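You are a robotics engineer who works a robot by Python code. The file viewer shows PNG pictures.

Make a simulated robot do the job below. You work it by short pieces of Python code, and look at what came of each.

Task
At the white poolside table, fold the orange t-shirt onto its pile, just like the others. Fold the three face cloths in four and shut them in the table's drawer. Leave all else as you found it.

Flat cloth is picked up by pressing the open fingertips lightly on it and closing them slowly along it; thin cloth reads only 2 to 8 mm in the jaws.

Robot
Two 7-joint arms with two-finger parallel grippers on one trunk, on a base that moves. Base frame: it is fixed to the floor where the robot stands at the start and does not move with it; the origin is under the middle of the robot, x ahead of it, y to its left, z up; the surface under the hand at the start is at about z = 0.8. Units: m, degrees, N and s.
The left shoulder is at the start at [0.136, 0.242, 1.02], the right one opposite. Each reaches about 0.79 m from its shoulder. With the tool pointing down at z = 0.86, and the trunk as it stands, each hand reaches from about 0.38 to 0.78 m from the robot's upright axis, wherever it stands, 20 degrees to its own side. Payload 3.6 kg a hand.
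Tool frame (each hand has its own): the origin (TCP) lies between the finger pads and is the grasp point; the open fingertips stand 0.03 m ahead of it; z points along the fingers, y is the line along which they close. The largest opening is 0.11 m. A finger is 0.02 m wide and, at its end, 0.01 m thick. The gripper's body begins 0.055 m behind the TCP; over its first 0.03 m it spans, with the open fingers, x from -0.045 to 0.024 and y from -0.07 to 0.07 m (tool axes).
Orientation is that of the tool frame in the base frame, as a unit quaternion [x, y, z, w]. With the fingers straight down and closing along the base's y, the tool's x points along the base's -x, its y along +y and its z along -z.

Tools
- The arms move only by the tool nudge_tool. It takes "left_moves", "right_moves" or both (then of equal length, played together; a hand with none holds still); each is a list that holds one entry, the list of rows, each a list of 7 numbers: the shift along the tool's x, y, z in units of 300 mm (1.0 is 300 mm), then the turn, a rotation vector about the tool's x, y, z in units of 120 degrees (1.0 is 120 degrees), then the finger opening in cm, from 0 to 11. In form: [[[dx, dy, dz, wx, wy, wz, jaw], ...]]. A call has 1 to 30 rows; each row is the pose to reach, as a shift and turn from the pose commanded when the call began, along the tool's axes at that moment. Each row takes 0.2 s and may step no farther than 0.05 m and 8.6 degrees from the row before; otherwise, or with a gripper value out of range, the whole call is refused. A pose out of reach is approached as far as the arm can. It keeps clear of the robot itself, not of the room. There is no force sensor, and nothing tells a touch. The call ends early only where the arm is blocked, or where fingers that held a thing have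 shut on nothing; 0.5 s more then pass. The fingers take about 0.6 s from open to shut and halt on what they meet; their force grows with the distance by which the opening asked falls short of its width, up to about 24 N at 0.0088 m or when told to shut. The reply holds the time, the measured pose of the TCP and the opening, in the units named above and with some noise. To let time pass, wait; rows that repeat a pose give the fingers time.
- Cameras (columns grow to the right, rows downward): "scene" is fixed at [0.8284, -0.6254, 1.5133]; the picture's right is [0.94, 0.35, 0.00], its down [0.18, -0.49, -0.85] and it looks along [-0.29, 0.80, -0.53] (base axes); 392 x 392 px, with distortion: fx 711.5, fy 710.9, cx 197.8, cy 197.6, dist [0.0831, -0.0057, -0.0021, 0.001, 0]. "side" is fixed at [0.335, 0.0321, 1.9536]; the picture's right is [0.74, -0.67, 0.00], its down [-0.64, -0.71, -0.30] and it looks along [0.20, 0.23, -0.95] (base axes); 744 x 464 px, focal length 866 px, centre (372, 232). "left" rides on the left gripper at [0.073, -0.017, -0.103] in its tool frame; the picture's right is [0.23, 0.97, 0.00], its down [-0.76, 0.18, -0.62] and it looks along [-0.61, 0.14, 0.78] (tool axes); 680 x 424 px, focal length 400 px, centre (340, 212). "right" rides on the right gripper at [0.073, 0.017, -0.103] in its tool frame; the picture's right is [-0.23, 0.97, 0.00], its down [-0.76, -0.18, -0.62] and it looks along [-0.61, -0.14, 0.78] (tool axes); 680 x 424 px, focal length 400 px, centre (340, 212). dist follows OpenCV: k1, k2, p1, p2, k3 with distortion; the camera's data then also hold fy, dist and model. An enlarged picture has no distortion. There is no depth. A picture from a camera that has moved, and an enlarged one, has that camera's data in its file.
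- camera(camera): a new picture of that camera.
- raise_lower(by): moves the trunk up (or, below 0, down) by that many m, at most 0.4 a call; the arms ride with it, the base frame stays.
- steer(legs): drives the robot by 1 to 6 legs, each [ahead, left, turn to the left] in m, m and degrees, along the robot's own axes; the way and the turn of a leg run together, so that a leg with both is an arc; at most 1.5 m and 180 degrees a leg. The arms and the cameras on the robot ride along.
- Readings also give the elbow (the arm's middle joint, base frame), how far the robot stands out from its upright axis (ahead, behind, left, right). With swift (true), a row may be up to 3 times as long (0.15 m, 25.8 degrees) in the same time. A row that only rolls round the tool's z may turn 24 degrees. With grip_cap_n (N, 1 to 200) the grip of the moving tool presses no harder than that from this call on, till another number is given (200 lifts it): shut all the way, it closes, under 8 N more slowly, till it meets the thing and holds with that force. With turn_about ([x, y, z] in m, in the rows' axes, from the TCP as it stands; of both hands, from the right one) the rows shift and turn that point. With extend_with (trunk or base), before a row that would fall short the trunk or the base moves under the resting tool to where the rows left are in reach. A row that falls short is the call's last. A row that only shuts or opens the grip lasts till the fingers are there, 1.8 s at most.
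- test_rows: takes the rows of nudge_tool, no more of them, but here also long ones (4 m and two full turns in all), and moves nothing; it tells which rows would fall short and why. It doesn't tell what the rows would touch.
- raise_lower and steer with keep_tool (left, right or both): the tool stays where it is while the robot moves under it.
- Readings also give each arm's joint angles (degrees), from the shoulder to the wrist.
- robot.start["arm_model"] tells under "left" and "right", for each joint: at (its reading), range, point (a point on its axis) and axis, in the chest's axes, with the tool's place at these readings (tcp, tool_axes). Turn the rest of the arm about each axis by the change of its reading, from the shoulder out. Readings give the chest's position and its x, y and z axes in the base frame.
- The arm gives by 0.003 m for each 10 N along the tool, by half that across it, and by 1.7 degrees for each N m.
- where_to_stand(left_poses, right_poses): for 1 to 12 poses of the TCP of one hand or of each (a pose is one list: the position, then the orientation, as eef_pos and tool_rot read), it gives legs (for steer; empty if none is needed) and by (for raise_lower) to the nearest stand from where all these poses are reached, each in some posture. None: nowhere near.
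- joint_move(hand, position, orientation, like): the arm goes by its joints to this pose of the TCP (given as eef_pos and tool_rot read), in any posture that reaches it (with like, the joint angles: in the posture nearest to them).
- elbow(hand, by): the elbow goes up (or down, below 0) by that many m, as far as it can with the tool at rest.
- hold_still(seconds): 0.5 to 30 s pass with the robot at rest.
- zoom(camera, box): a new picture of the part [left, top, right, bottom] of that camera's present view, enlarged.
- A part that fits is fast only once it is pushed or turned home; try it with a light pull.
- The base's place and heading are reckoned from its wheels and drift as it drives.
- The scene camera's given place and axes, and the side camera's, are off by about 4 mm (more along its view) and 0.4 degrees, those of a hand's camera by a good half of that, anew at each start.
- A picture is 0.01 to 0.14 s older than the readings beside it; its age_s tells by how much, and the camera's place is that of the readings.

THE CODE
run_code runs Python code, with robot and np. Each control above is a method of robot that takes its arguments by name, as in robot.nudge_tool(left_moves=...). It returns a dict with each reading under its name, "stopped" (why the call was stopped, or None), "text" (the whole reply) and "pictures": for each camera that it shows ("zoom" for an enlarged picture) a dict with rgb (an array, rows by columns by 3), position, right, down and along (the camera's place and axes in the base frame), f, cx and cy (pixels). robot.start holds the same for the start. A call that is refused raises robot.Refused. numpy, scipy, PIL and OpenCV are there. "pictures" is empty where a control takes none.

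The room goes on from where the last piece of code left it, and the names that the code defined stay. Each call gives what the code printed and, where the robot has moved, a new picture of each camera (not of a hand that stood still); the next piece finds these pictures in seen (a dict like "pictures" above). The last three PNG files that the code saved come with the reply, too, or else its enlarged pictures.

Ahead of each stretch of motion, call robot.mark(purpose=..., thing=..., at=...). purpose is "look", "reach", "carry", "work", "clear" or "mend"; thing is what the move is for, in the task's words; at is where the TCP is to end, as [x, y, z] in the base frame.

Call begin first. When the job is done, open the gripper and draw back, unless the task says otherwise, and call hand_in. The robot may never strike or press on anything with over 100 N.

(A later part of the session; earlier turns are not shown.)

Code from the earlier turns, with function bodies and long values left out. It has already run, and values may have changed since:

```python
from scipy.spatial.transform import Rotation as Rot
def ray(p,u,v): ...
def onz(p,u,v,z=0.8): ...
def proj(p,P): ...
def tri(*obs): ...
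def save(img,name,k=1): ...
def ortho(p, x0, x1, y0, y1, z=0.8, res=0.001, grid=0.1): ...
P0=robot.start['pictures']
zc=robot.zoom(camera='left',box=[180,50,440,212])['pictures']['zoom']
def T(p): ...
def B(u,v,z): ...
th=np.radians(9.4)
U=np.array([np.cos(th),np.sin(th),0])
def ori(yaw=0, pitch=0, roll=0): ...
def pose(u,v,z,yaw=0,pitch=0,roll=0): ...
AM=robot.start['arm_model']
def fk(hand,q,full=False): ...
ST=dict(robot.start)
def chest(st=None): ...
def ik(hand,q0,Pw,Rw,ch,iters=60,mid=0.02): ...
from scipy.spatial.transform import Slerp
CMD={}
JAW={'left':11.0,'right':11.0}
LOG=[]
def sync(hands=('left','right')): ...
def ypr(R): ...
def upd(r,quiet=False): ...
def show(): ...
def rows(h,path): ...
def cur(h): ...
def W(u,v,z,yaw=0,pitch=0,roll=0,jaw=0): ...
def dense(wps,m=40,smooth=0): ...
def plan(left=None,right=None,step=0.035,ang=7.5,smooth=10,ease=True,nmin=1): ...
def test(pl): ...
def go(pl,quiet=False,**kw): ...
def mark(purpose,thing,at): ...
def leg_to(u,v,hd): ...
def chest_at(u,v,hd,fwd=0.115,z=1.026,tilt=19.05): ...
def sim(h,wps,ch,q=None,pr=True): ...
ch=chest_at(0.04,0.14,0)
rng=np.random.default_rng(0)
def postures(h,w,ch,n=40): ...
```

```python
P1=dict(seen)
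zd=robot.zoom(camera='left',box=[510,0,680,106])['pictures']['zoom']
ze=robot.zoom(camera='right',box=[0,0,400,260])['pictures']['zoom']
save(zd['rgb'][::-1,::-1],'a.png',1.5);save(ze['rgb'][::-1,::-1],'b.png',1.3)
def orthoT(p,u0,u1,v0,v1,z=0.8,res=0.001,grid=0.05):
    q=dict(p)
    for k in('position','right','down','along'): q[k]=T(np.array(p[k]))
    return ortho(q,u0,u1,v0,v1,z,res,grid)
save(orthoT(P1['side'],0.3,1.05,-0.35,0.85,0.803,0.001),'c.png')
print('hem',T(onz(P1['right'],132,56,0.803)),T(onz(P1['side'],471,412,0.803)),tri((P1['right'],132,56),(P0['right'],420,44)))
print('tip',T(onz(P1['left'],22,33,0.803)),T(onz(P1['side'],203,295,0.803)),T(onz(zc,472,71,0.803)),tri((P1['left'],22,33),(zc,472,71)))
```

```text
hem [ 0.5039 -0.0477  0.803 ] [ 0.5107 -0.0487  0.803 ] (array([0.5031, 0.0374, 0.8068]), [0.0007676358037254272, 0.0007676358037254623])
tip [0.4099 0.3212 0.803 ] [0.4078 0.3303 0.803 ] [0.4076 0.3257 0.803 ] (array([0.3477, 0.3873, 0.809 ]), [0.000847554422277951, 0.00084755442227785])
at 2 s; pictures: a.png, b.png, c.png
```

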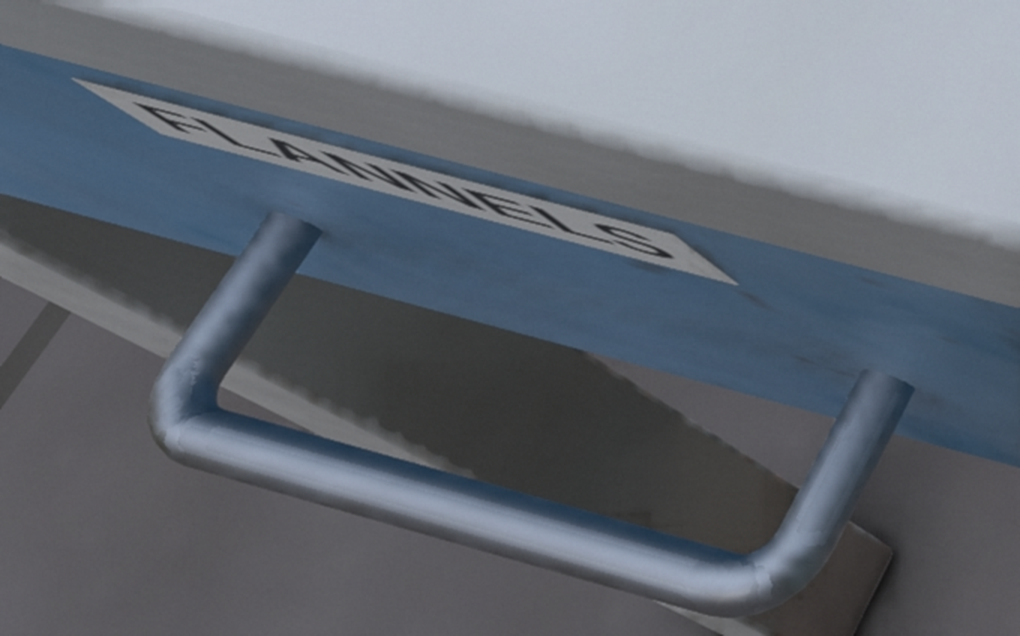

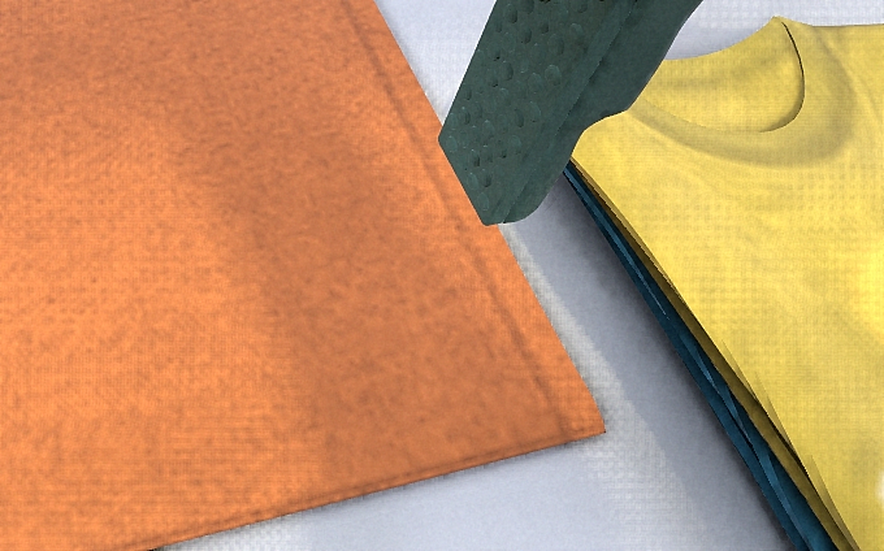

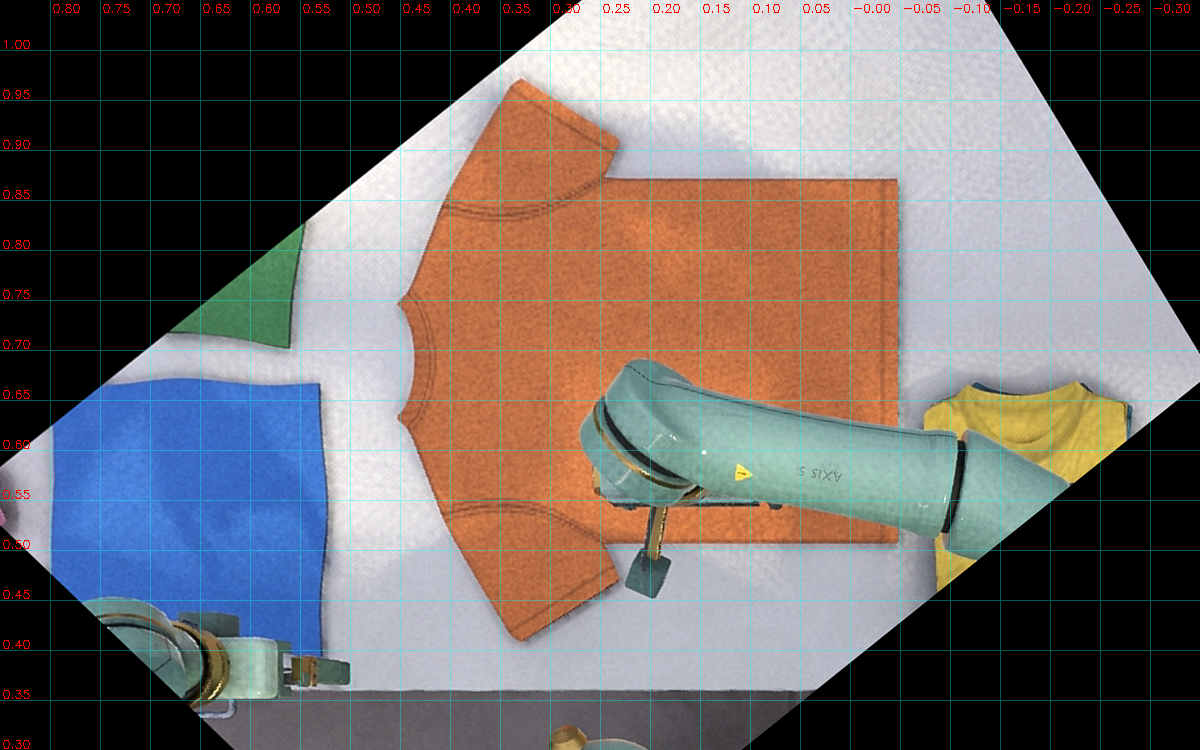

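```python
L=[W(0.437,0.325,0.90,-90,jaw=3.5),W(0.437,0.325,0.835,-90,jaw=3.5),W(0.59,0.325,0.95,-90),W(0.724,0.325,0.845,-90,0,8)]
R_=[W(0.527,-0.03,0.90,-90,jaw=3),W(0.527,-0.03,0.835,-90,jaw=3),W(0.59,-0.03,0.875,-90),W(0.631,-0.03,0.845,-90,0,30)]
test(plan(L,R_,smooth=0))
ch=chest()
qs=postures('left',L[0],ch)
for q in qs:
    print('from',np.round(q));sim('left',L[1:],ch,q)
```

```text
n 26 left hand would fall short: row 23, 24, 25, 26 (row 23: joint 2 at its end (1 is at the shoulder); short by 0.017 m and 1.0 degrees; another posture of the arm reaches the last pose; with extend_with the robot looks for a place from which the rows are in reach)
   [  92.   46.  -55.  137. -144.  151.  116.] elbow [0.4  0.59 0.97]
   [  99.   49.  -63.  137.  153. -138.   51.] elbow [0.4 0.6 1. ]
   [-17. 138.  47. 137. -84.  75. 143.] elbow [0.34 0.57 1.21]
   [ 157.   45. -126.  137.  -90.   81.  143.] elbow [0.35 0.58 1.18]
   [ -64.  128.   99.  137. -117.  119.  135.] elbow [0.39 0.61 1.05]
   [-26. 133.  57. 137. 137. -84.  12.] elbow [0.35 0.59 1.17]
   [ 166.   39. -137.  137.  138.  -71.    1.] elbow [0.33 0.56 1.22]
from [  92.   46.  -55.  137. -144.  151.  116.]
  left [0.437 0.325 0.835] q [  99.   52.  -78.  139. -132.  120.  134.] err 0.0001 elbow [0.39 0.61 0.99]
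  left [0.59  0.325 0.95 ] q [ 125.   40.  -90.   99. -118.  121.  108.] err 0.0000 elbow [0.42 0.56 1.09]
  left [0.724 0.325 0.845] q [ 116.   15. -104.   45. -110.  113.   80.] err 0.0000 elbow [0.48 0.43 1.05]
from [  99.   49.  -63.  137.  153. -138.   51.]
  left [0.437 0.325 0.835] q [ 103.   53.  -82.  139.  129. -116.   35.] err 0.0000 elbow [0.39 0.61 1.  ]
  left [0.59  0.325 0.95 ] q [ 124.   40.  -88.   99.  146. -123.   13.] err 0.0000 elbow [0.42 0.56 1.09]
  left [0.724 0.325 0.845] q [ 109.   16.  -86.   45.  134. -124.  -18.] err 0.0000 elbow [0.48 0.44 1.02]
from [-17. 138.  47. 137. -84.  75. 143.]
  left [0.437 0.325 0.835] q [ -32.  137.   49.  139. -100.   73.  153.] err 0.0001 elbow [0.38 0.58 1.16]
  left [0.59  0.325 0.95 ] q [-31. 146.  57.  99. -87.  94. 114.] err 0.0001 elbow [0.39 0.53 1.18]
  left [0.724 0.325 0.845] q [ -66.  147.   98.   73. -126.  111.   94.] err 0.0777 elbow [0.45 0.52 1.05]
from [ 157.   45. -126.  137.  -90.   81.  143.]
  left [0.437 0.325 0.835] q [ 126.   52. -107.  139. -115.   95.  146.] err 0.0000 elbow [0.38 0.61 1.08]
  left [0.59  0.325 0.95 ] q [ 133.   39. -100.   99. -108.  113.  111.] err 0.0000 elbow [0.41 0.55 1.12]
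  left [0.724 0.325 0.845] q [ 117.   15. -108.   45. -106.  112.   81.] err 0.0000 elbow [0.48 0.43 1.05]
from [ -64.  128.   99.  137. -117.  119.  135.]
  left [0.437 0.325 0.835] q [ -46.  130.   64.  139. -110.   88.  149.] err 0.0000 elbow [0.38 0.6  1.1 ]
  left [0.59  0.325 0.95 ] q [-34. 144.  61.  99. -91.  97. 114.] err 0.0000 elbow [0.4  0.54 1.17]
  left [0.724 0.325 0.845] q [ -66.  147.   89.   72. -118.  106.   97.] err 0.0976 elbow [0.45 0.52 1.04]
from [-26. 133.  57. 137. 137. -84.  12.]
  left [0.437 0.325 0.835] q [-36. 135.  53. 139. 120. -77.  15.] err 0.0000 elbow [0.38 0.58 1.14]
  left [0.59  0.325 0.95 ] q [-35. 144.  62.  99. 148. -98.  -6.] err 0.0000 elbow [0.4  0.54 1.17]
  left [0.724 0.325 0.845] q [ -66.  147.   84.   73.  131. -102.  -19.] err 0.0757 elbow [0.45 0.52 1.04]
from [ 166.   39. -137.  137.  138.  -71.    1.]
  left [0.437 0.325 0.835] q [ 129.   51. -111.  139.  122.  -93.   23.] err 0.0001 elbow [0.38 0.6  1.09]
  left [0.59  0.325 0.95 ] q [ 131.   40.  -97.   99.  146. -115.    7.] err 0.0000 elbow [0.42 0.56 1.11]
  left [0.724 0.325 0.845] q [ 110.   16.  -89.   45.  136. -122.  -19.] err 0.0000 elbow [0.48 0.44 1.03]
at 2 s; pictures: scene, side
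```

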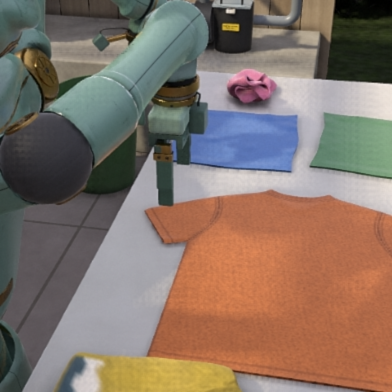

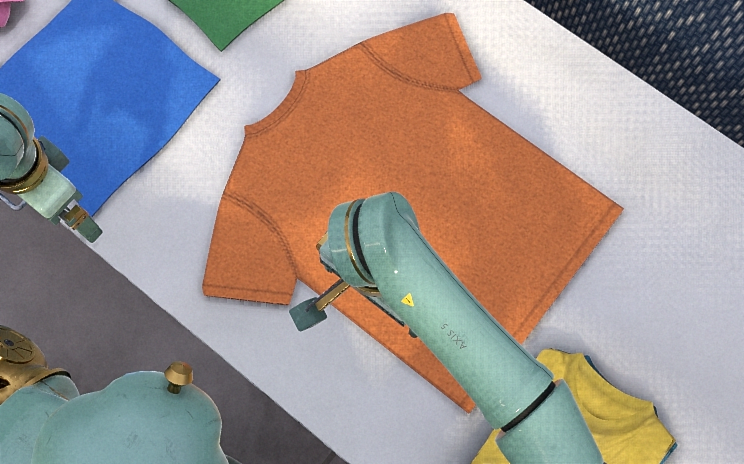

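```python
w=W(0.437,0.325,0.92,-90)
q1,e=ik('left',[112,50,-80,137,145,-125,40],w[0],w[1].as_matrix(),ch);print(q1,e)
q0=np.array(ST['left_joint angles'])
for t in np.linspace(0,1,9):
    P,R,pts,ax=fk('left',q0*(1-t)+q1*t,True);print(np.round(T(ch[0]+ch[1]@P),3),np.round(ypr(Rot.from_matrix(ch[1]@R))),np.round(T(ch[0]+ch[1]@pts[3]),2))
```

```text
[ 117.3591   51.7019  -78.2849  135.695   149.2286 -122.5463   37.993 ] 2.7893120397133122e-05
[0.373 0.508 0.954] [ 0.  1. -0.] [0.11 0.62 1.2 ]
[0.375 0.502 0.939] [-5.  2.  7.] [0.11 0.65 1.15]
[0.381 0.487 0.925] [-12.   4.  13.] [0.13 0.68 1.1 ]
[0.392 0.464 0.914] [-22.   7.  17.] [0.16 0.69 1.06]
[0.403 0.436 0.908] [-34.   9.  18.] [0.2  0.69 1.03]
[0.414 0.405 0.907] [-47.  11.  16.] [0.25 0.68 1.01]
[0.423 0.375 0.909] [-62.  11.  11.] [0.3  0.66 1.01]
[0.43  0.348 0.913] [-76.   7.   6.] [0.35 0.64 1.03]
[0.437 0.325 0.92 ] [-90.   0.  -0.] [0.39 0.61 1.06]
at 2 s; pictures: none, as the robot has not moved
```

```python
def jmove(h,w,like=None):
    kw={} if like is None else {'like':[float(x) for x in like]}
    r=robot.joint_move(hand=h,position=[float(x) for x in w[0]],orientation=[float(x) for x in w[1].as_quat()],**kw)
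    CMD[h]=(w[0],w[1]);return upd(r)
mark('reach','orange t-shirt',B(0.437,0.325,0.865))
jmove('left',w,q1)
pl=plan([W(0.437,0.325,0.89,-90,jaw=6),W(0.437,0.325,0.865,-90,jaw=3.5)],[W(0.522,0.0,0.93,-55,jaw=6),W(0.527,-0.03,0.865,-90,jaw=3)],smooth=25)
r=go(pl)
```

```text
left uvz [0.4365 0.3245 0.9198] ypr [-89.9   0.1   0.1] gap 0.1102 err [-0.5 -0.5 -0.2] q [118.9, 51.8, -79.8, 135.8, 148.9, -121.0, 37.1]
right uvz [0.5137 0.1174 1.0236] ypr [ 0.6  0.2 -0.1] gap 0.1102 err [ 0.2  0.3 -0.1] q [138.9, 15.9, -89.6, 95.8, -99.9, 116.9, -138.2]
base uv [0.0401 0.1379] hd 0.3 chest [0.159  0.1361 1.0261] t 5.0
left uvz [0.4371 0.3249 0.8651] ypr [-89.7   0.1   0.2] gap 0.0342 err [ 0.1 -0.1  0.1] q [109.1, 52.6, -81.6, 138.4, 136.1, -117.5, 35.7]
right uvz [ 0.5262 -0.0291  0.8655] ypr [-90.   -0.    0.2] gap 0.0302 err [-0.8  0.9  0.5] q [118.2, 43.7, -93.7, 118.3, -117.6, 108.3, -50.1]
base uv [0.0401 0.1379] hd 0.3 chest [0.159  0.1361 1.0261] t 9.1
at 9 s; pictures: scene, right, left, side
```

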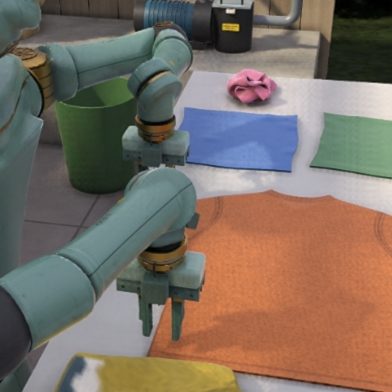

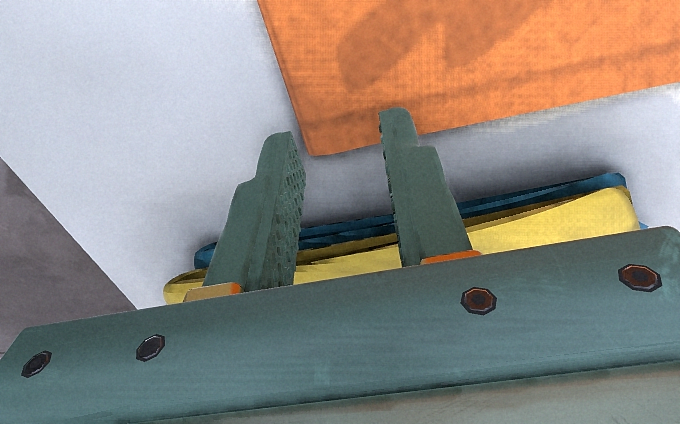

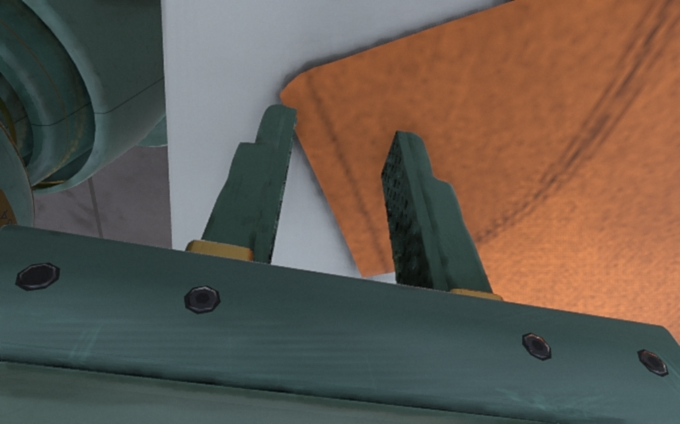

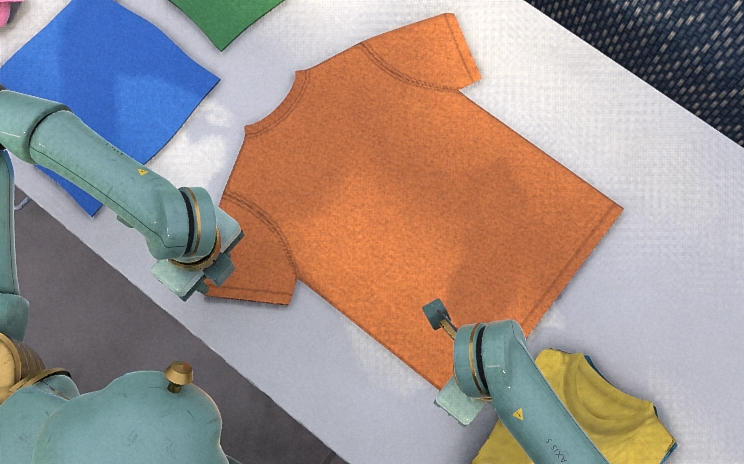

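```python
P2=dict(seen)
X,e=tri((P2['right'],311,156),(P1['right'],132,56));print('hem',T(X),e)
X,e=tri((P2['left'],278,96),(P1['left'],22,33));print('tip',T(X),e)
X,e=tri((P2['left'],363,277),(zc,88,277));print('low',T(X),e)
for z in(0.803,0.808): print(z,T(onz(P2['right'],311,156,z)),T(onz(P2['left'],278,96,z)),T(onz(P2['left'],363,277,z)),T(onz(P2['left'],163,0,z-.002)),T(onz(P2['left'],173,240,z-.002)))
save(orthoT(P2['left'],0.33,0.6,0.2,0.45,0.805,0.0005,0.02),'a.png')
save(orthoT(P2['right'],0.4,0.75,-0.2,0.1,0.805,0.0005,0.02),'b.png')
# finger-tip corners as the model expects them
for h in('left','right'):
    p=np.array(ST[h+'_eef_pos']);R=Rot.from_quat(ST[h+'_tool_rot']);g=ST[h+'_finger_gap']/2
    print(h,np.round(proj(P2[h],[p+R.apply([x,y,0.03]) for x,y in((0.01,-g),(0.01,g),(-0.01,-g),(-0.01,g))])))
```

```text
hem [ 0.5059 -0.0536  0.793 ] [0.00029857189513508126, 0.00029857189513507866]
tip [0.4089 0.3247 0.806 ] [0.0013582175579767326, 0.0013582175579765778]
low [0.4739 0.2245 0.803 ] [0.0009453396419580684, 0.0009453396419578394]
0.803 [ 0.5081 -0.0484  0.803 ] [0.4092 0.3247 0.803 ] [0.4748 0.2237 0.803 ] [0.3619 0.351  0.801 ] [0.3629 0.2258 0.801 ]
0.808 [ 0.5092 -0.0456  0.808 ] [0.4095 0.3269 0.808 ] [0.4731 0.2289 0.808 ] [0.3637 0.3524 0.806 ] [0.3646 0.2309 0.806 ]
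left [[300. 112.]
 [393. 132.]
 [292. 160.]
 [377. 177.]]
right [[292. 133.]
 [373. 115.]
 [307. 177.]
 [382. 162.]]
at 9 s; pictures: a.png, b.png
```

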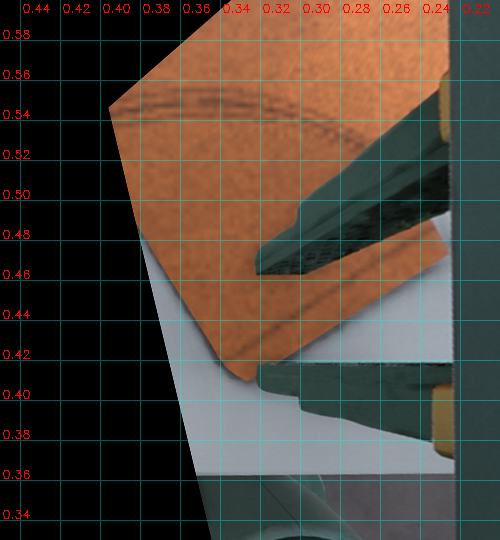

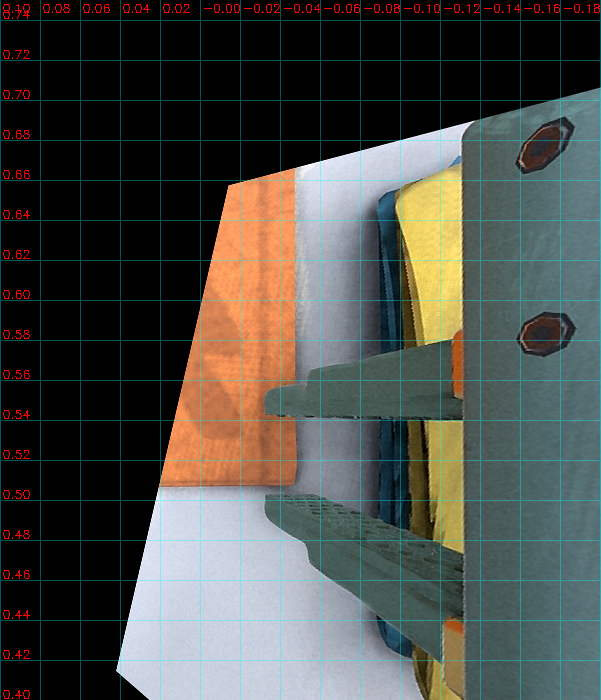

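```python
mark('reach','orange t-shirt',B(0.44,0.327,0.831))
pl=plan([W(0.44,0.327,0.84,-90,jaw=3.5),W(0.44,0.327,0.831,-90,jaw=3.5)],[W(0.530,-0.033,0.84,-90,jaw=3),W(0.530,-0.033,0.831,-90,jaw=3)],step=0.015,smooth=5)
r=go(pl)
```

```text
left uvz [0.4398 0.3264 0.8338] ypr [-89.7   0.2   0. ] gap 0.0342 err [-0.2 -0.6  2.8] q [103.1, 53.0, -82.6, 138.4, 128.2, -115.8, 33.7]
right uvz [ 0.5291 -0.0327  0.8334] ypr [-89.9  -0.2  -0. ] gap 0.0302 err [-0.9  0.3  2.4] q [114.2, 44.2, -95.5, 118.3, -120.5, 104.6, -48.9]
base uv [0.0401 0.1379] hd 0.3 chest [0.1583 0.1361 1.0264] t 10.4
at 10 s; pictures: scene, right, left, side
```

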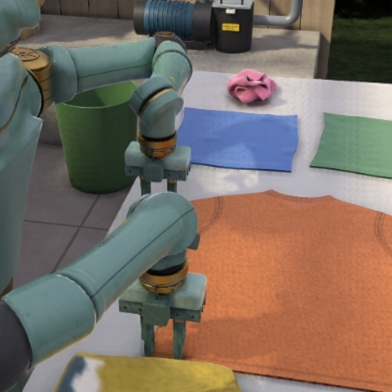

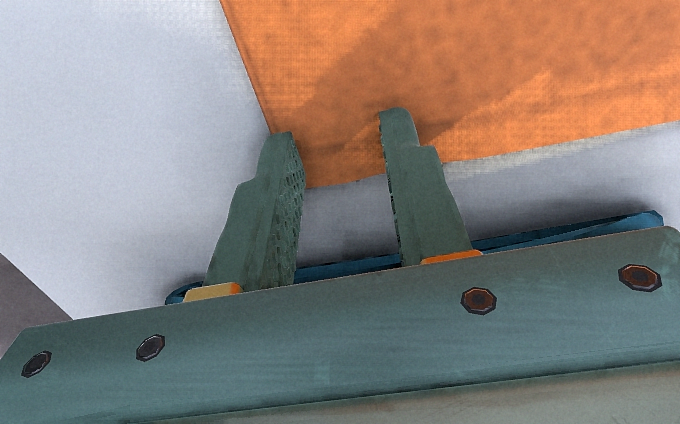

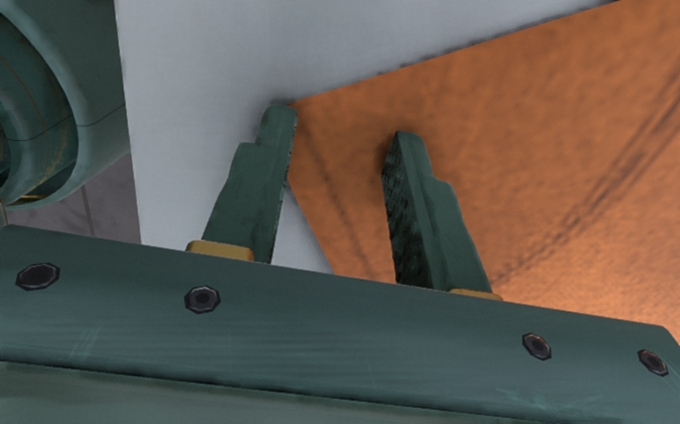

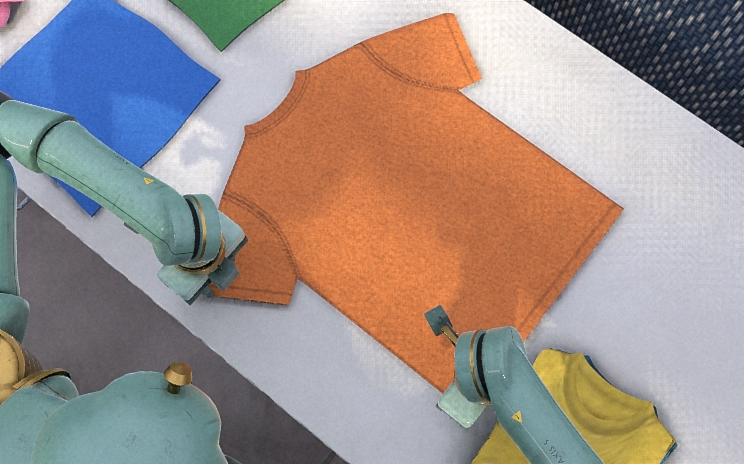

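```python
def pinch(spec,n=6,hold=1,end=0.4):
    # spec: hand -> (unit direction to the finger that stays still, z)
    pl={}
    for h,(d,z) in spec.items():
        p,R,j=cur(h);path=[]
        for i in range(1,n+1):
            ji=j*(1-i/n);q=p+d*(j-max(ji,end))/200;q=q.copy();q[2]=z
            path.append((q,R,ji))
        pl[h]=path+[path[-1]]*hold
    return pl
mark('work','orange t-shirt',B(0.455,0.327,0.832))
r=go(pinch({'left':(U,0.832),'right':(U,0.832)}))
```

```text
left uvz [0.4543 0.3267 0.834 ] ypr [-89.7   0.2  -0.1] gap 0.0036 err [-1.2 -0.3  2. ] q [102.9, 52.4, -82.2, 135.4, 128.0, -116.0, 31.3]
right uvz [ 0.5416 -0.033   0.8333] ypr [-89.9  -0.1  -0.2] gap 0.0054 err [-1.4  0.   1.3] q [114.4, 43.3, -95.7, 115.5, -120.3, 104.4, -50.8]
base uv [0.0401 0.1379] hd 0.3 chest [0.1583 0.136  1.0262] t 16.9
at 17 s; pictures: scene, right, left, side
```

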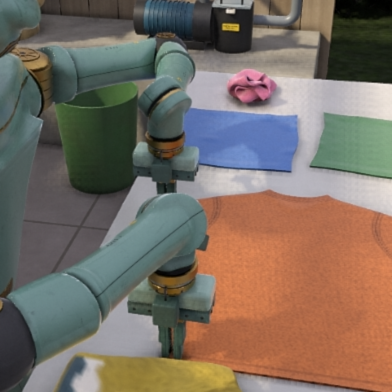

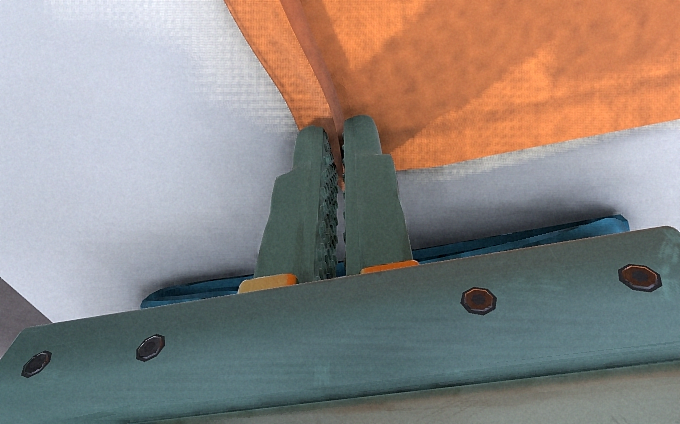

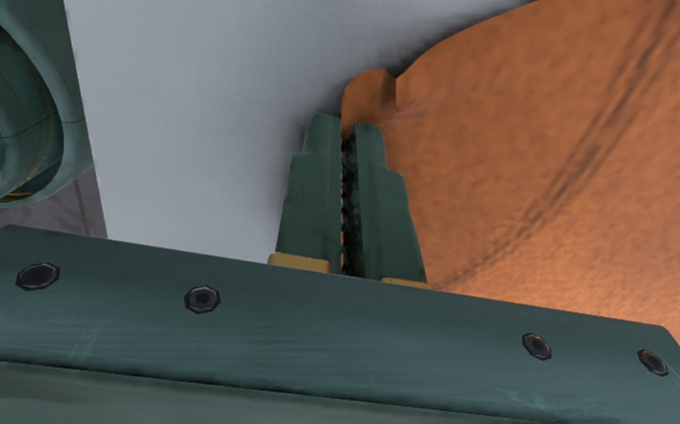

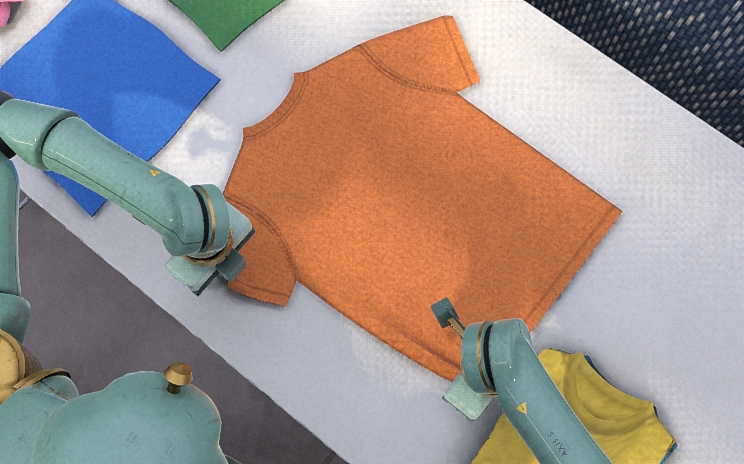

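```python
def Wt(u,v,z,yaw=0,pitch=0,roll=0,jaw=0):
    R=ori(yaw,pitch,roll);return (B(u,v,z)-R.apply([0,0,0.03]),R,jaw)
L=[Wt(0.51,0.327,0.872,-90,0,0),Wt(0.586,0.327,0.918,-90,0,5),Wt(0.662,0.327,0.878,-90,0,12),Wt(0.716,0.327,0.818,-90,0,15)]
R_=[Wt(0.558,-0.033,0.828,-90,0,0),Wt(0.586,-0.033,0.842,-90,0,12),Wt(0.613,-0.033,0.833,-90,0,26),Wt(0.629,-0.033,0.816,-90,0,35)]
pl=plan(L,R_,step=0.025,smooth=20)
t=test(pl)
if 'short' not in t['text']:
    mark('work','orange t-shirt',L[-1][0]);r=go(pl)
```

```text
n 15 every row is in reach
left uvz [0.7235 0.3262 0.8468] ypr [-90.    0.1  15. ] gap 0.0036 err [-0.3 -0.8 -0.2] q [107.5, 6.9, -78.0, 25.7, 136.1, -137.9, -18.7]
right uvz [ 0.6453 -0.0324  0.8412] ypr [-90.    0.1  35. ] gap 0.005 err [-0.9  0.6  0.6] q [116.1, 10.9, -117.9, 42.2, -103.5, 140.5, -116.1]
base uv [0.0401 0.1379] hd 0.3 chest [0.1588 0.1359 1.0268] t 20.3
at 20 s; pictures: scene, right, left, side
```

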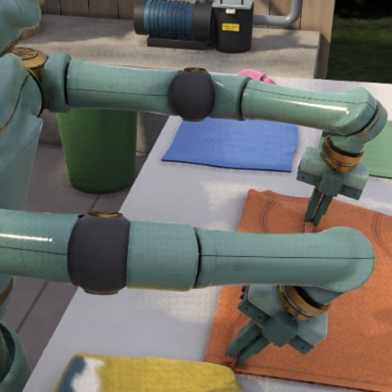

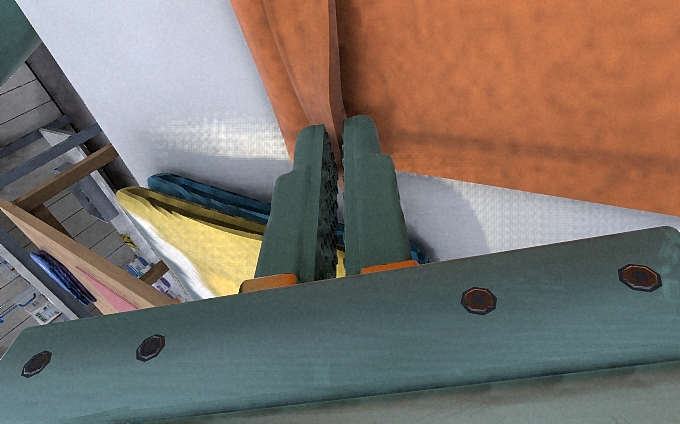

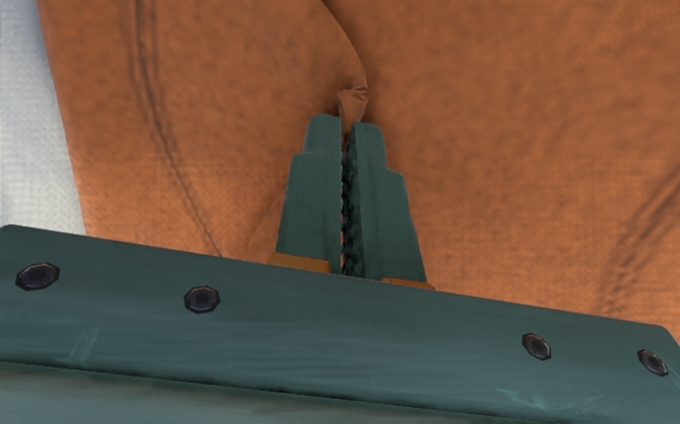

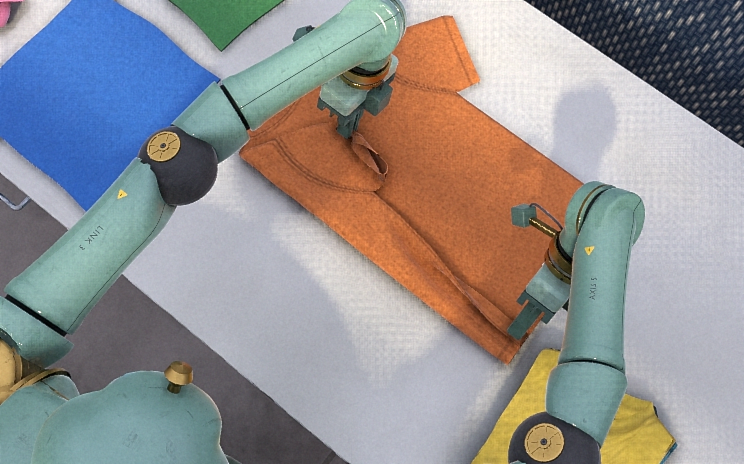

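```python
save(orthoT(seen['side'],0.5,1.0,-0.15,0.55,0.806,0.0007),'a.png')
```

```text
at 20 s; pictures: a.png
```

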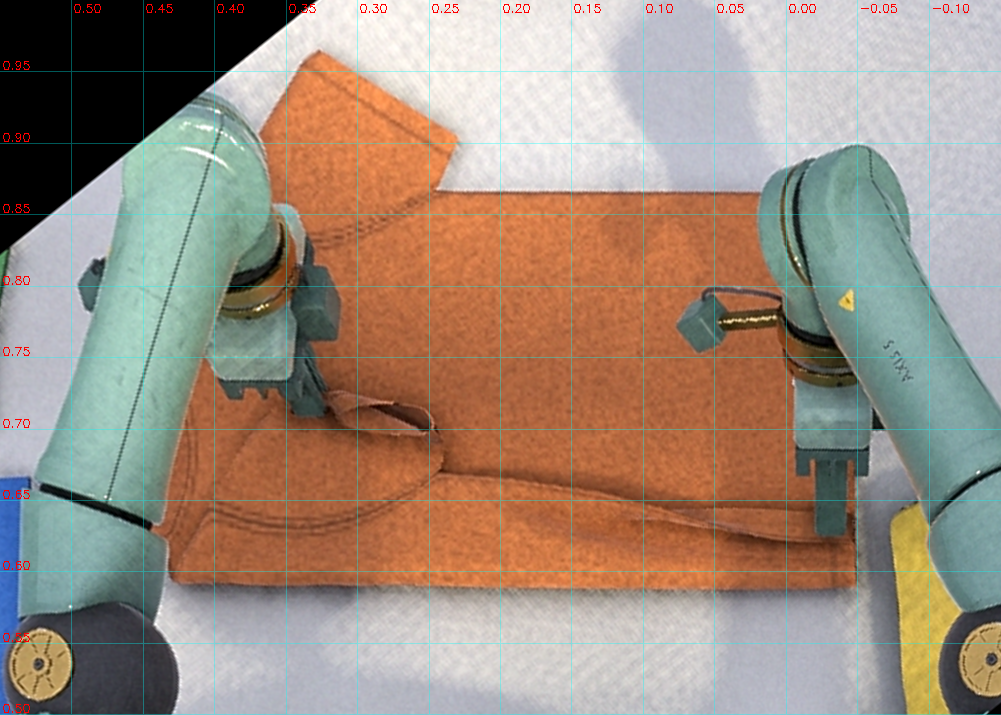

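```python
L=[Wt(0.731,0.327,0.820,-90,0,9,3.5),Wt(0.765,0.327,0.824,-90,0,-4,3.5),Wt(0.785,0.327,0.87,-90,0,-12,3.5)]
R_=[Wt(0.641,-0.033,0.822,-90,0,30,3),Wt(0.672,-0.033,0.824,-90,0,12,3),Wt(0.70,-0.033,0.87,-90,0,0,3)]
pl=plan(L,R_,step=0.02,smooth=10)
t=test(pl)
if 'short' not in t['text']:
    mark('clear','orange t-shirt',L[-1][0]);r=go(pl)
```

```text
n 7 every row is in reach
left uvz [0.7787 0.327  0.8996] ypr [-89.9  -0.1 -12. ] gap 0.0356 err [-0.1  0.   0.3] q [109.5, 17.9, -74.9, 50.0, 110.8, -111.8, -23.2]
right uvz [ 0.6996 -0.0327  0.9012] ypr [-89.9  -0.3  -0. ] gap 0.0302 err [-0.4  0.3  1.2] q [122.8, 24.4, -101.3, 67.9, -111.1, 108.7, -82.5]
base uv [0.0401 0.1379] hd 0.3 chest [0.1587 0.1359 1.0268] t 22.5
at 22 s; pictures: scene, right, left, side
```

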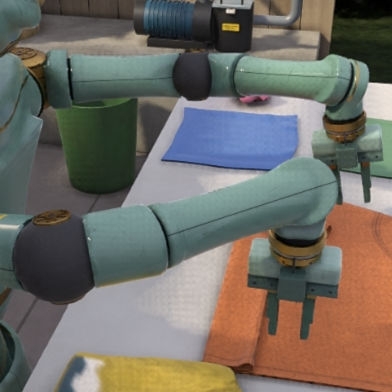

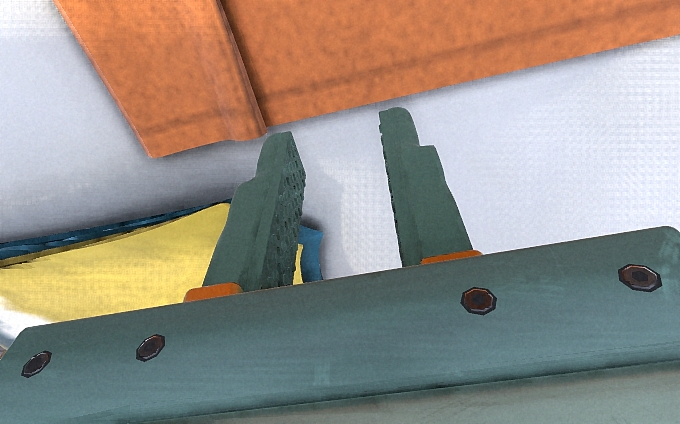

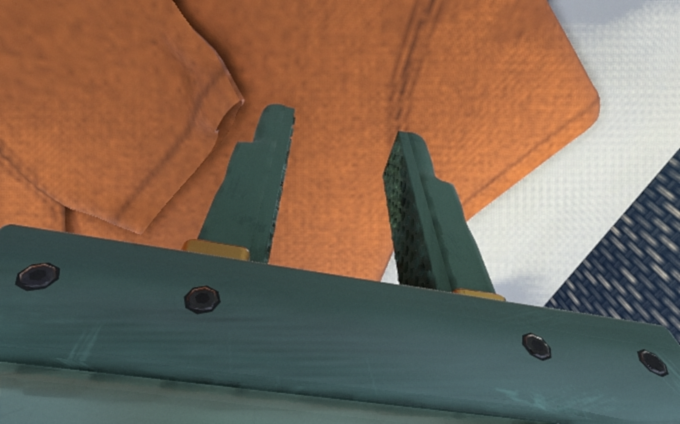

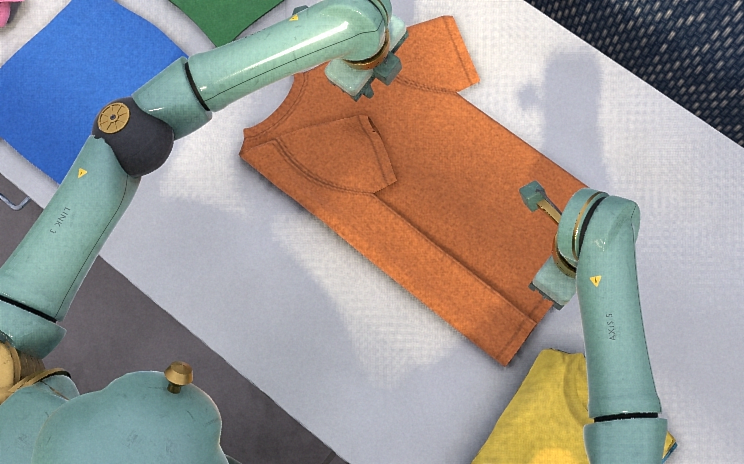

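```python
P3=dict(seen)
save(orthoT(seen['side'],0.5,1.0,-0.3,0.55,0.806,0.0007),'a.png')
z=robot.zoom(camera='right',box=[120,40,320,165])['pictures']['zoom'];save(z['rgb'],'b.png')
def ps(w): return [float(x) for x in list(w[0])+list(w[1].as_quat())]
print(robot.where_to_stand(left_poses=[ps(W(0.935,0.327,0.832,-90)),ps(W(0.65,0.327,0.845,-90,0,-15))],right_poses=[ps(W(0.845,-0.033,0.832,-90)),ps(W(0.73,-0.033,0.845,-90,0,-35))])['text'])
```

```text
legs: None
by: None
at 22 s; pictures: scene, side, a.png, b.png
```

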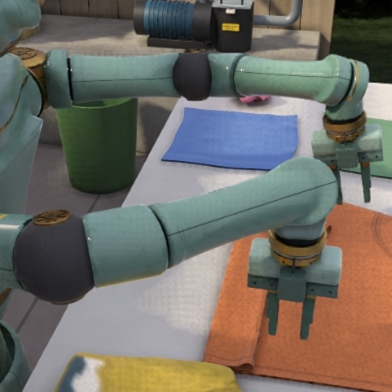

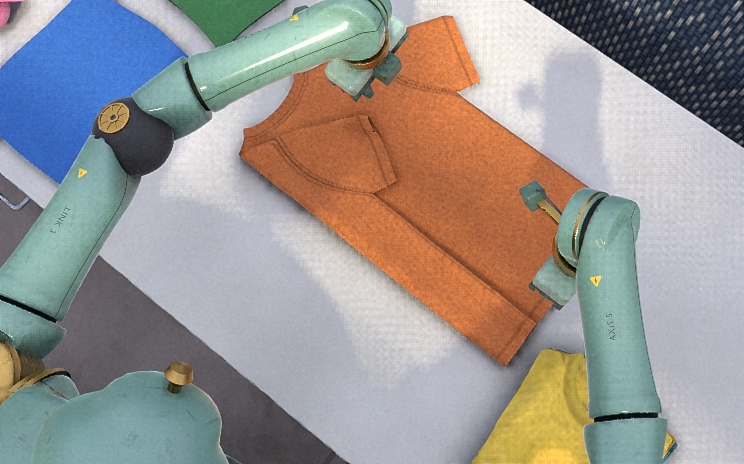

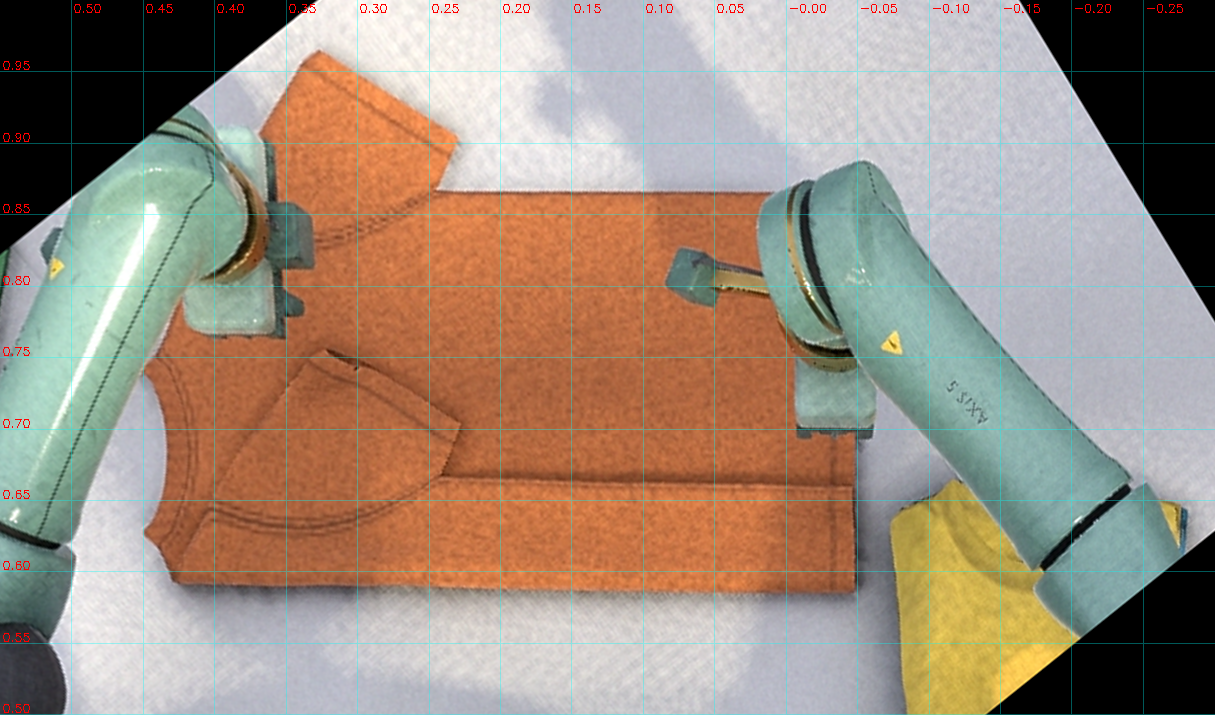

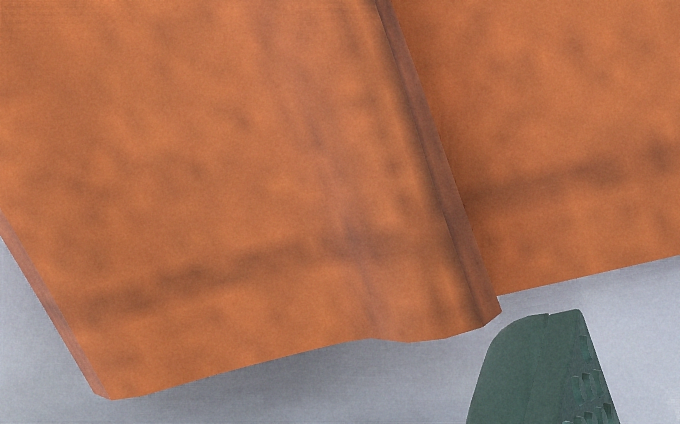

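```python
def wts(L=None,R=None):
    kw={}
    if L:kw['left_poses']=[ps(w) for w in L]
    if R:kw['right_poses']=[ps(w) for w in R]
    return robot.where_to_stand(**kw)['text'].replace('\n',' ')
for u in(0.84,0.86,0.88,0.9,0.92,0.935,0.95,0.97):
    print(u,wts([W(u,0.327,0.832,-90)]),'|',wts([W(u,0.327,0.832,-90)],[W(0.845,-0.033,0.832,-90)]))
print(wts([W(0.935,0.327,0.832,-90),W(0.65,0.327,0.845,-90)],[W(0.845,-0.033,0.832,-90),W(0.73,-0.033,0.845,-90)]))
print(wts([W(0.935,0.327,0.832,-90),W(0.65,0.327,0.845,-90)],[W(0.845,-0.033,0.832,-90),W(0.73,-0.033,0.845,-90,0,-35)]))
```

```text
0.84 legs: [[0.075, 0.0, 0.0], [0.0, 0.0, -30.0]] by: 0.0 | legs: [[0.225, 0.0, 0.0]] by: 0.2
0.86 legs: [[0.15, 0.0, 0.0], [0.0, 0.0, -30.0]] by: 0.1 | legs: [[0.225, 0.0, 0.0]] by: 0.2
0.88 legs: [[0.225, 0.0, 0.0], [0.0, 0.0, -30.0]] by: 0.2 | legs: None by: None
0.9 legs: [[0.15, 0.075, 0.0], [0.0, 0.0, -60.0]] by: 0.1 | legs: None by: None
0.92 legs: [[0.15, 0.15, 0.0], [0.0, 0.0, -60.0]] by: 0.1 | legs: None by: None
0.935 legs: [[0.225, 0.075, 0.0], [0.0, 0.0, -60.0]] by: 0.2 | legs: None by: None
0.95 legs: [[0.225, 0.075, 0.0], [0.0, 0.0, -60.0]] by: 0.2 | legs: None by: None
0.97 legs: [[0.225, 0.225, 0.0], [0.0, 0.0, -90.0]] by: 0.1 | legs: None by: None
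legs: None by: None
legs: None by: None
at 22 s; pictures: scene, side
```

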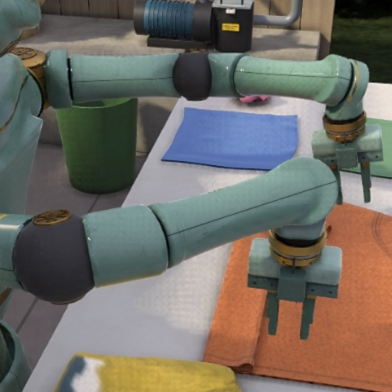

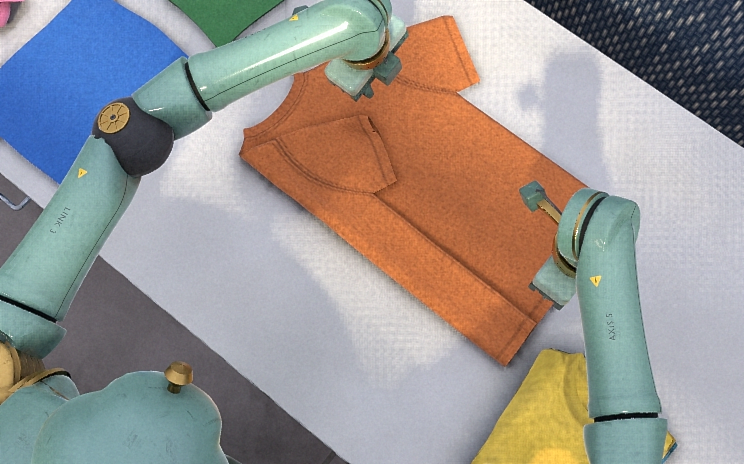

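```python
def orthoV(p,v,u0,u1,z0,z1,res=0.001,grid=0.05):
    q=dict(p)
    for k in('position','right','down','along'):
        t=T(np.array(p[k]));q[k]=np.array([t[2],-t[0],-t[1]])
    return ortho(q,z0,z1,-u1,-u0,-v,res,grid)
save(orthoV(P2['scene'],0.137,0.0,0.6,0.5,1.2),'a.png')
save(orthoV(P2['left'],0.137,0.0,0.6,0.3,1.0),'b.png')
```

```text
at 22 s; pictures: a.png, b.png
```

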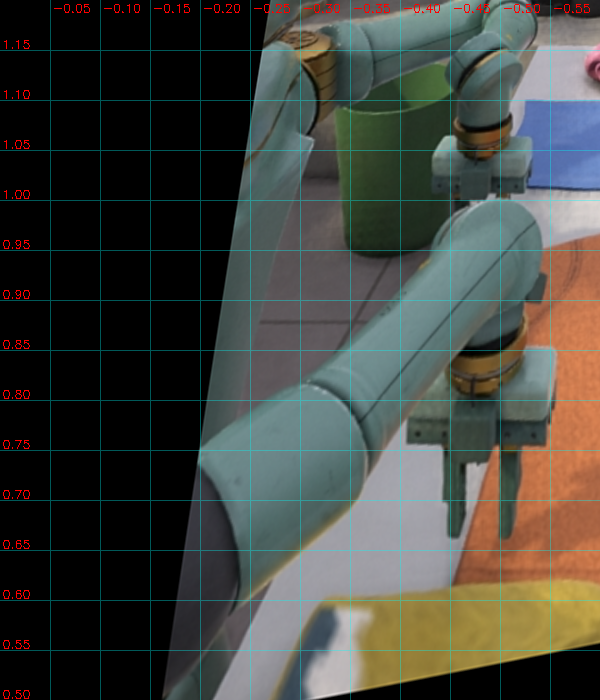

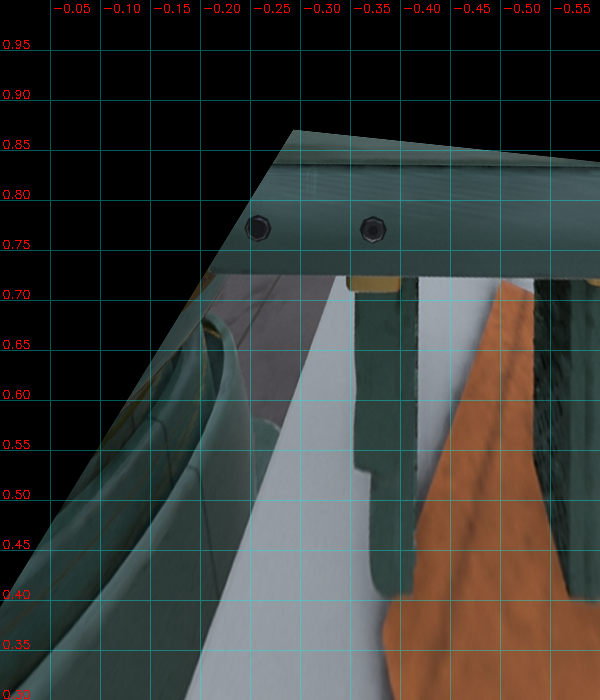

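```python
ch=chest_at(0.116,0.18,2,fwd=0.1185)
sim('left',[Wt(0.931,0.319,0.84,-32,35),Wt(0.931,0.319,0.806,-32,35),Wt(0.86,0.31,0.87,-55,25),Wt(0.784,0.305,0.915,-90,20,-5),Wt(0.71,0.305,0.875,-125,25,-10),Wt(0.648,0.305,0.825,-145,30,-15)],ch)
sim('right',[Wt(0.843,-0.033,0.83,-90),Wt(0.843,-0.033,0.803,-90),Wt(0.784,-0.033,0.845,-90,0,-12),Wt(0.74,-0.033,0.816,-90,0,-35)],ch)
print(leg_to(0.116,0.18,2))
```

```text
left [0.9164 0.3281 0.8646] q [101.  13. -67.  42.  95. -75.  12.] err 0.0000 elbow [0.55 0.48 0.99]
  left [0.9164 0.3281 0.8306] q [ 97.  12. -64.  41.  90. -72.  10.] err 0.0000 elbow [0.55 0.48 0.97]
  left [0.8527 0.3204 0.8972] q [ 102.   15.  -59.   51.  108. -102.    6.] err 0.0000 elbow [0.55 0.49 1.  ]
  left [0.7814 0.3152 0.9431] q [ 104.   21.  -60.   67.  127. -120.   -6.] err 0.0000 elbow [0.54 0.53 1.01]
  left [0.7129 0.3182 0.9018] q [  96.   30.  -59.   82.  138. -119.  -33.] err 0.0000 elbow [0.52 0.57 0.97]
  left [0.6554 0.3197 0.8501] q [  88.   36.  -61.   92.  141. -114.  -51.] err 0.0000 elbow [0.49 0.6  0.94]
  right [ 0.843 -0.033  0.86 ] q [ 117.   18. -106.   41. -109.  106. -101.] err 0.0000 elbow [ 0.57 -0.12  1.05]
  right [ 0.843 -0.033  0.833] q [ 114.   19. -105.   41. -109.  103.  -99.] err 0.0000 elbow [ 0.57 -0.12  1.04]
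  right [ 0.7778 -0.033   0.8743] q [ 122.   39. -102.   86. -117.   94.  -70.] err 0.0000 elbow [ 0.52 -0.22  1.07]
  right [ 0.7228 -0.033   0.8406] q [ 117.   54. -105.  119. -147.   82.  -37.] err 0.0000 elbow [ 0.48 -0.28  1.04]
[0.0767702823134465, 0.04056028995433533, 1.7000000000000008]
at 22 s; pictures: none, as the robot has not moved
```

```python
mark('reach','orange t-shirt',Wt(0.931,0.319,0.832,-32,35)[0])
r=upd(robot.steer(legs=[leg_to(0.118,0.18,2)]),True);sync();show()
P4=r['pictures']
pl=plan([Wt(0.929,0.319,0.835,-32,35,0,3.5)],[Wt(0.841,-0.033,0.83,-90,0,0,3)])
t=test(pl)
if 'short' not in t['text'] and not r['stopped']: r=go(pl)
```

```text
left uvz [0.85   0.3918 0.8994] ypr [-88.1   0.  -11.9] gap 0.0356 err [0. 0. 0.] q [109.5, 17.9, -74.9, 50.0, 110.8, -111.8, -23.2]
right uvz [0.7824 0.0293 0.901 ] ypr [-88.1  -0.2  -0.1] gap 0.0302 err [0. 0. 0.] q [122.8, 24.4, -101.3, 67.9, -111.1, 108.7, -82.5]
base uv [0.1189 0.1763] hd 1.8 chest [0.2364 0.1813 1.0269] t 24.9
n 10 every row is in reach
left uvz [0.9143 0.328  0.8593] ypr [-32.2  35.   -0.3] gap 0.0356 err [-0.1 -0.2 -0.3] q [101.0, 14.8, -69.8, 45.7, 95.6, -73.6, 14.2]
right uvz [ 0.8413 -0.0325  0.8596] ypr [-90.2  -0.2  -0. ] gap 0.0302 err [ 0.3  0.5 -0.4] q [117.0, 19.8, -104.2, 43.9, -110.0, 106.0, -98.5]
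base uv [0.1189 0.1763] hd 1.8 chest [0.2366 0.1815 1.0268] t 27.3
at 27 s; pictures: scene, right, left, side
```

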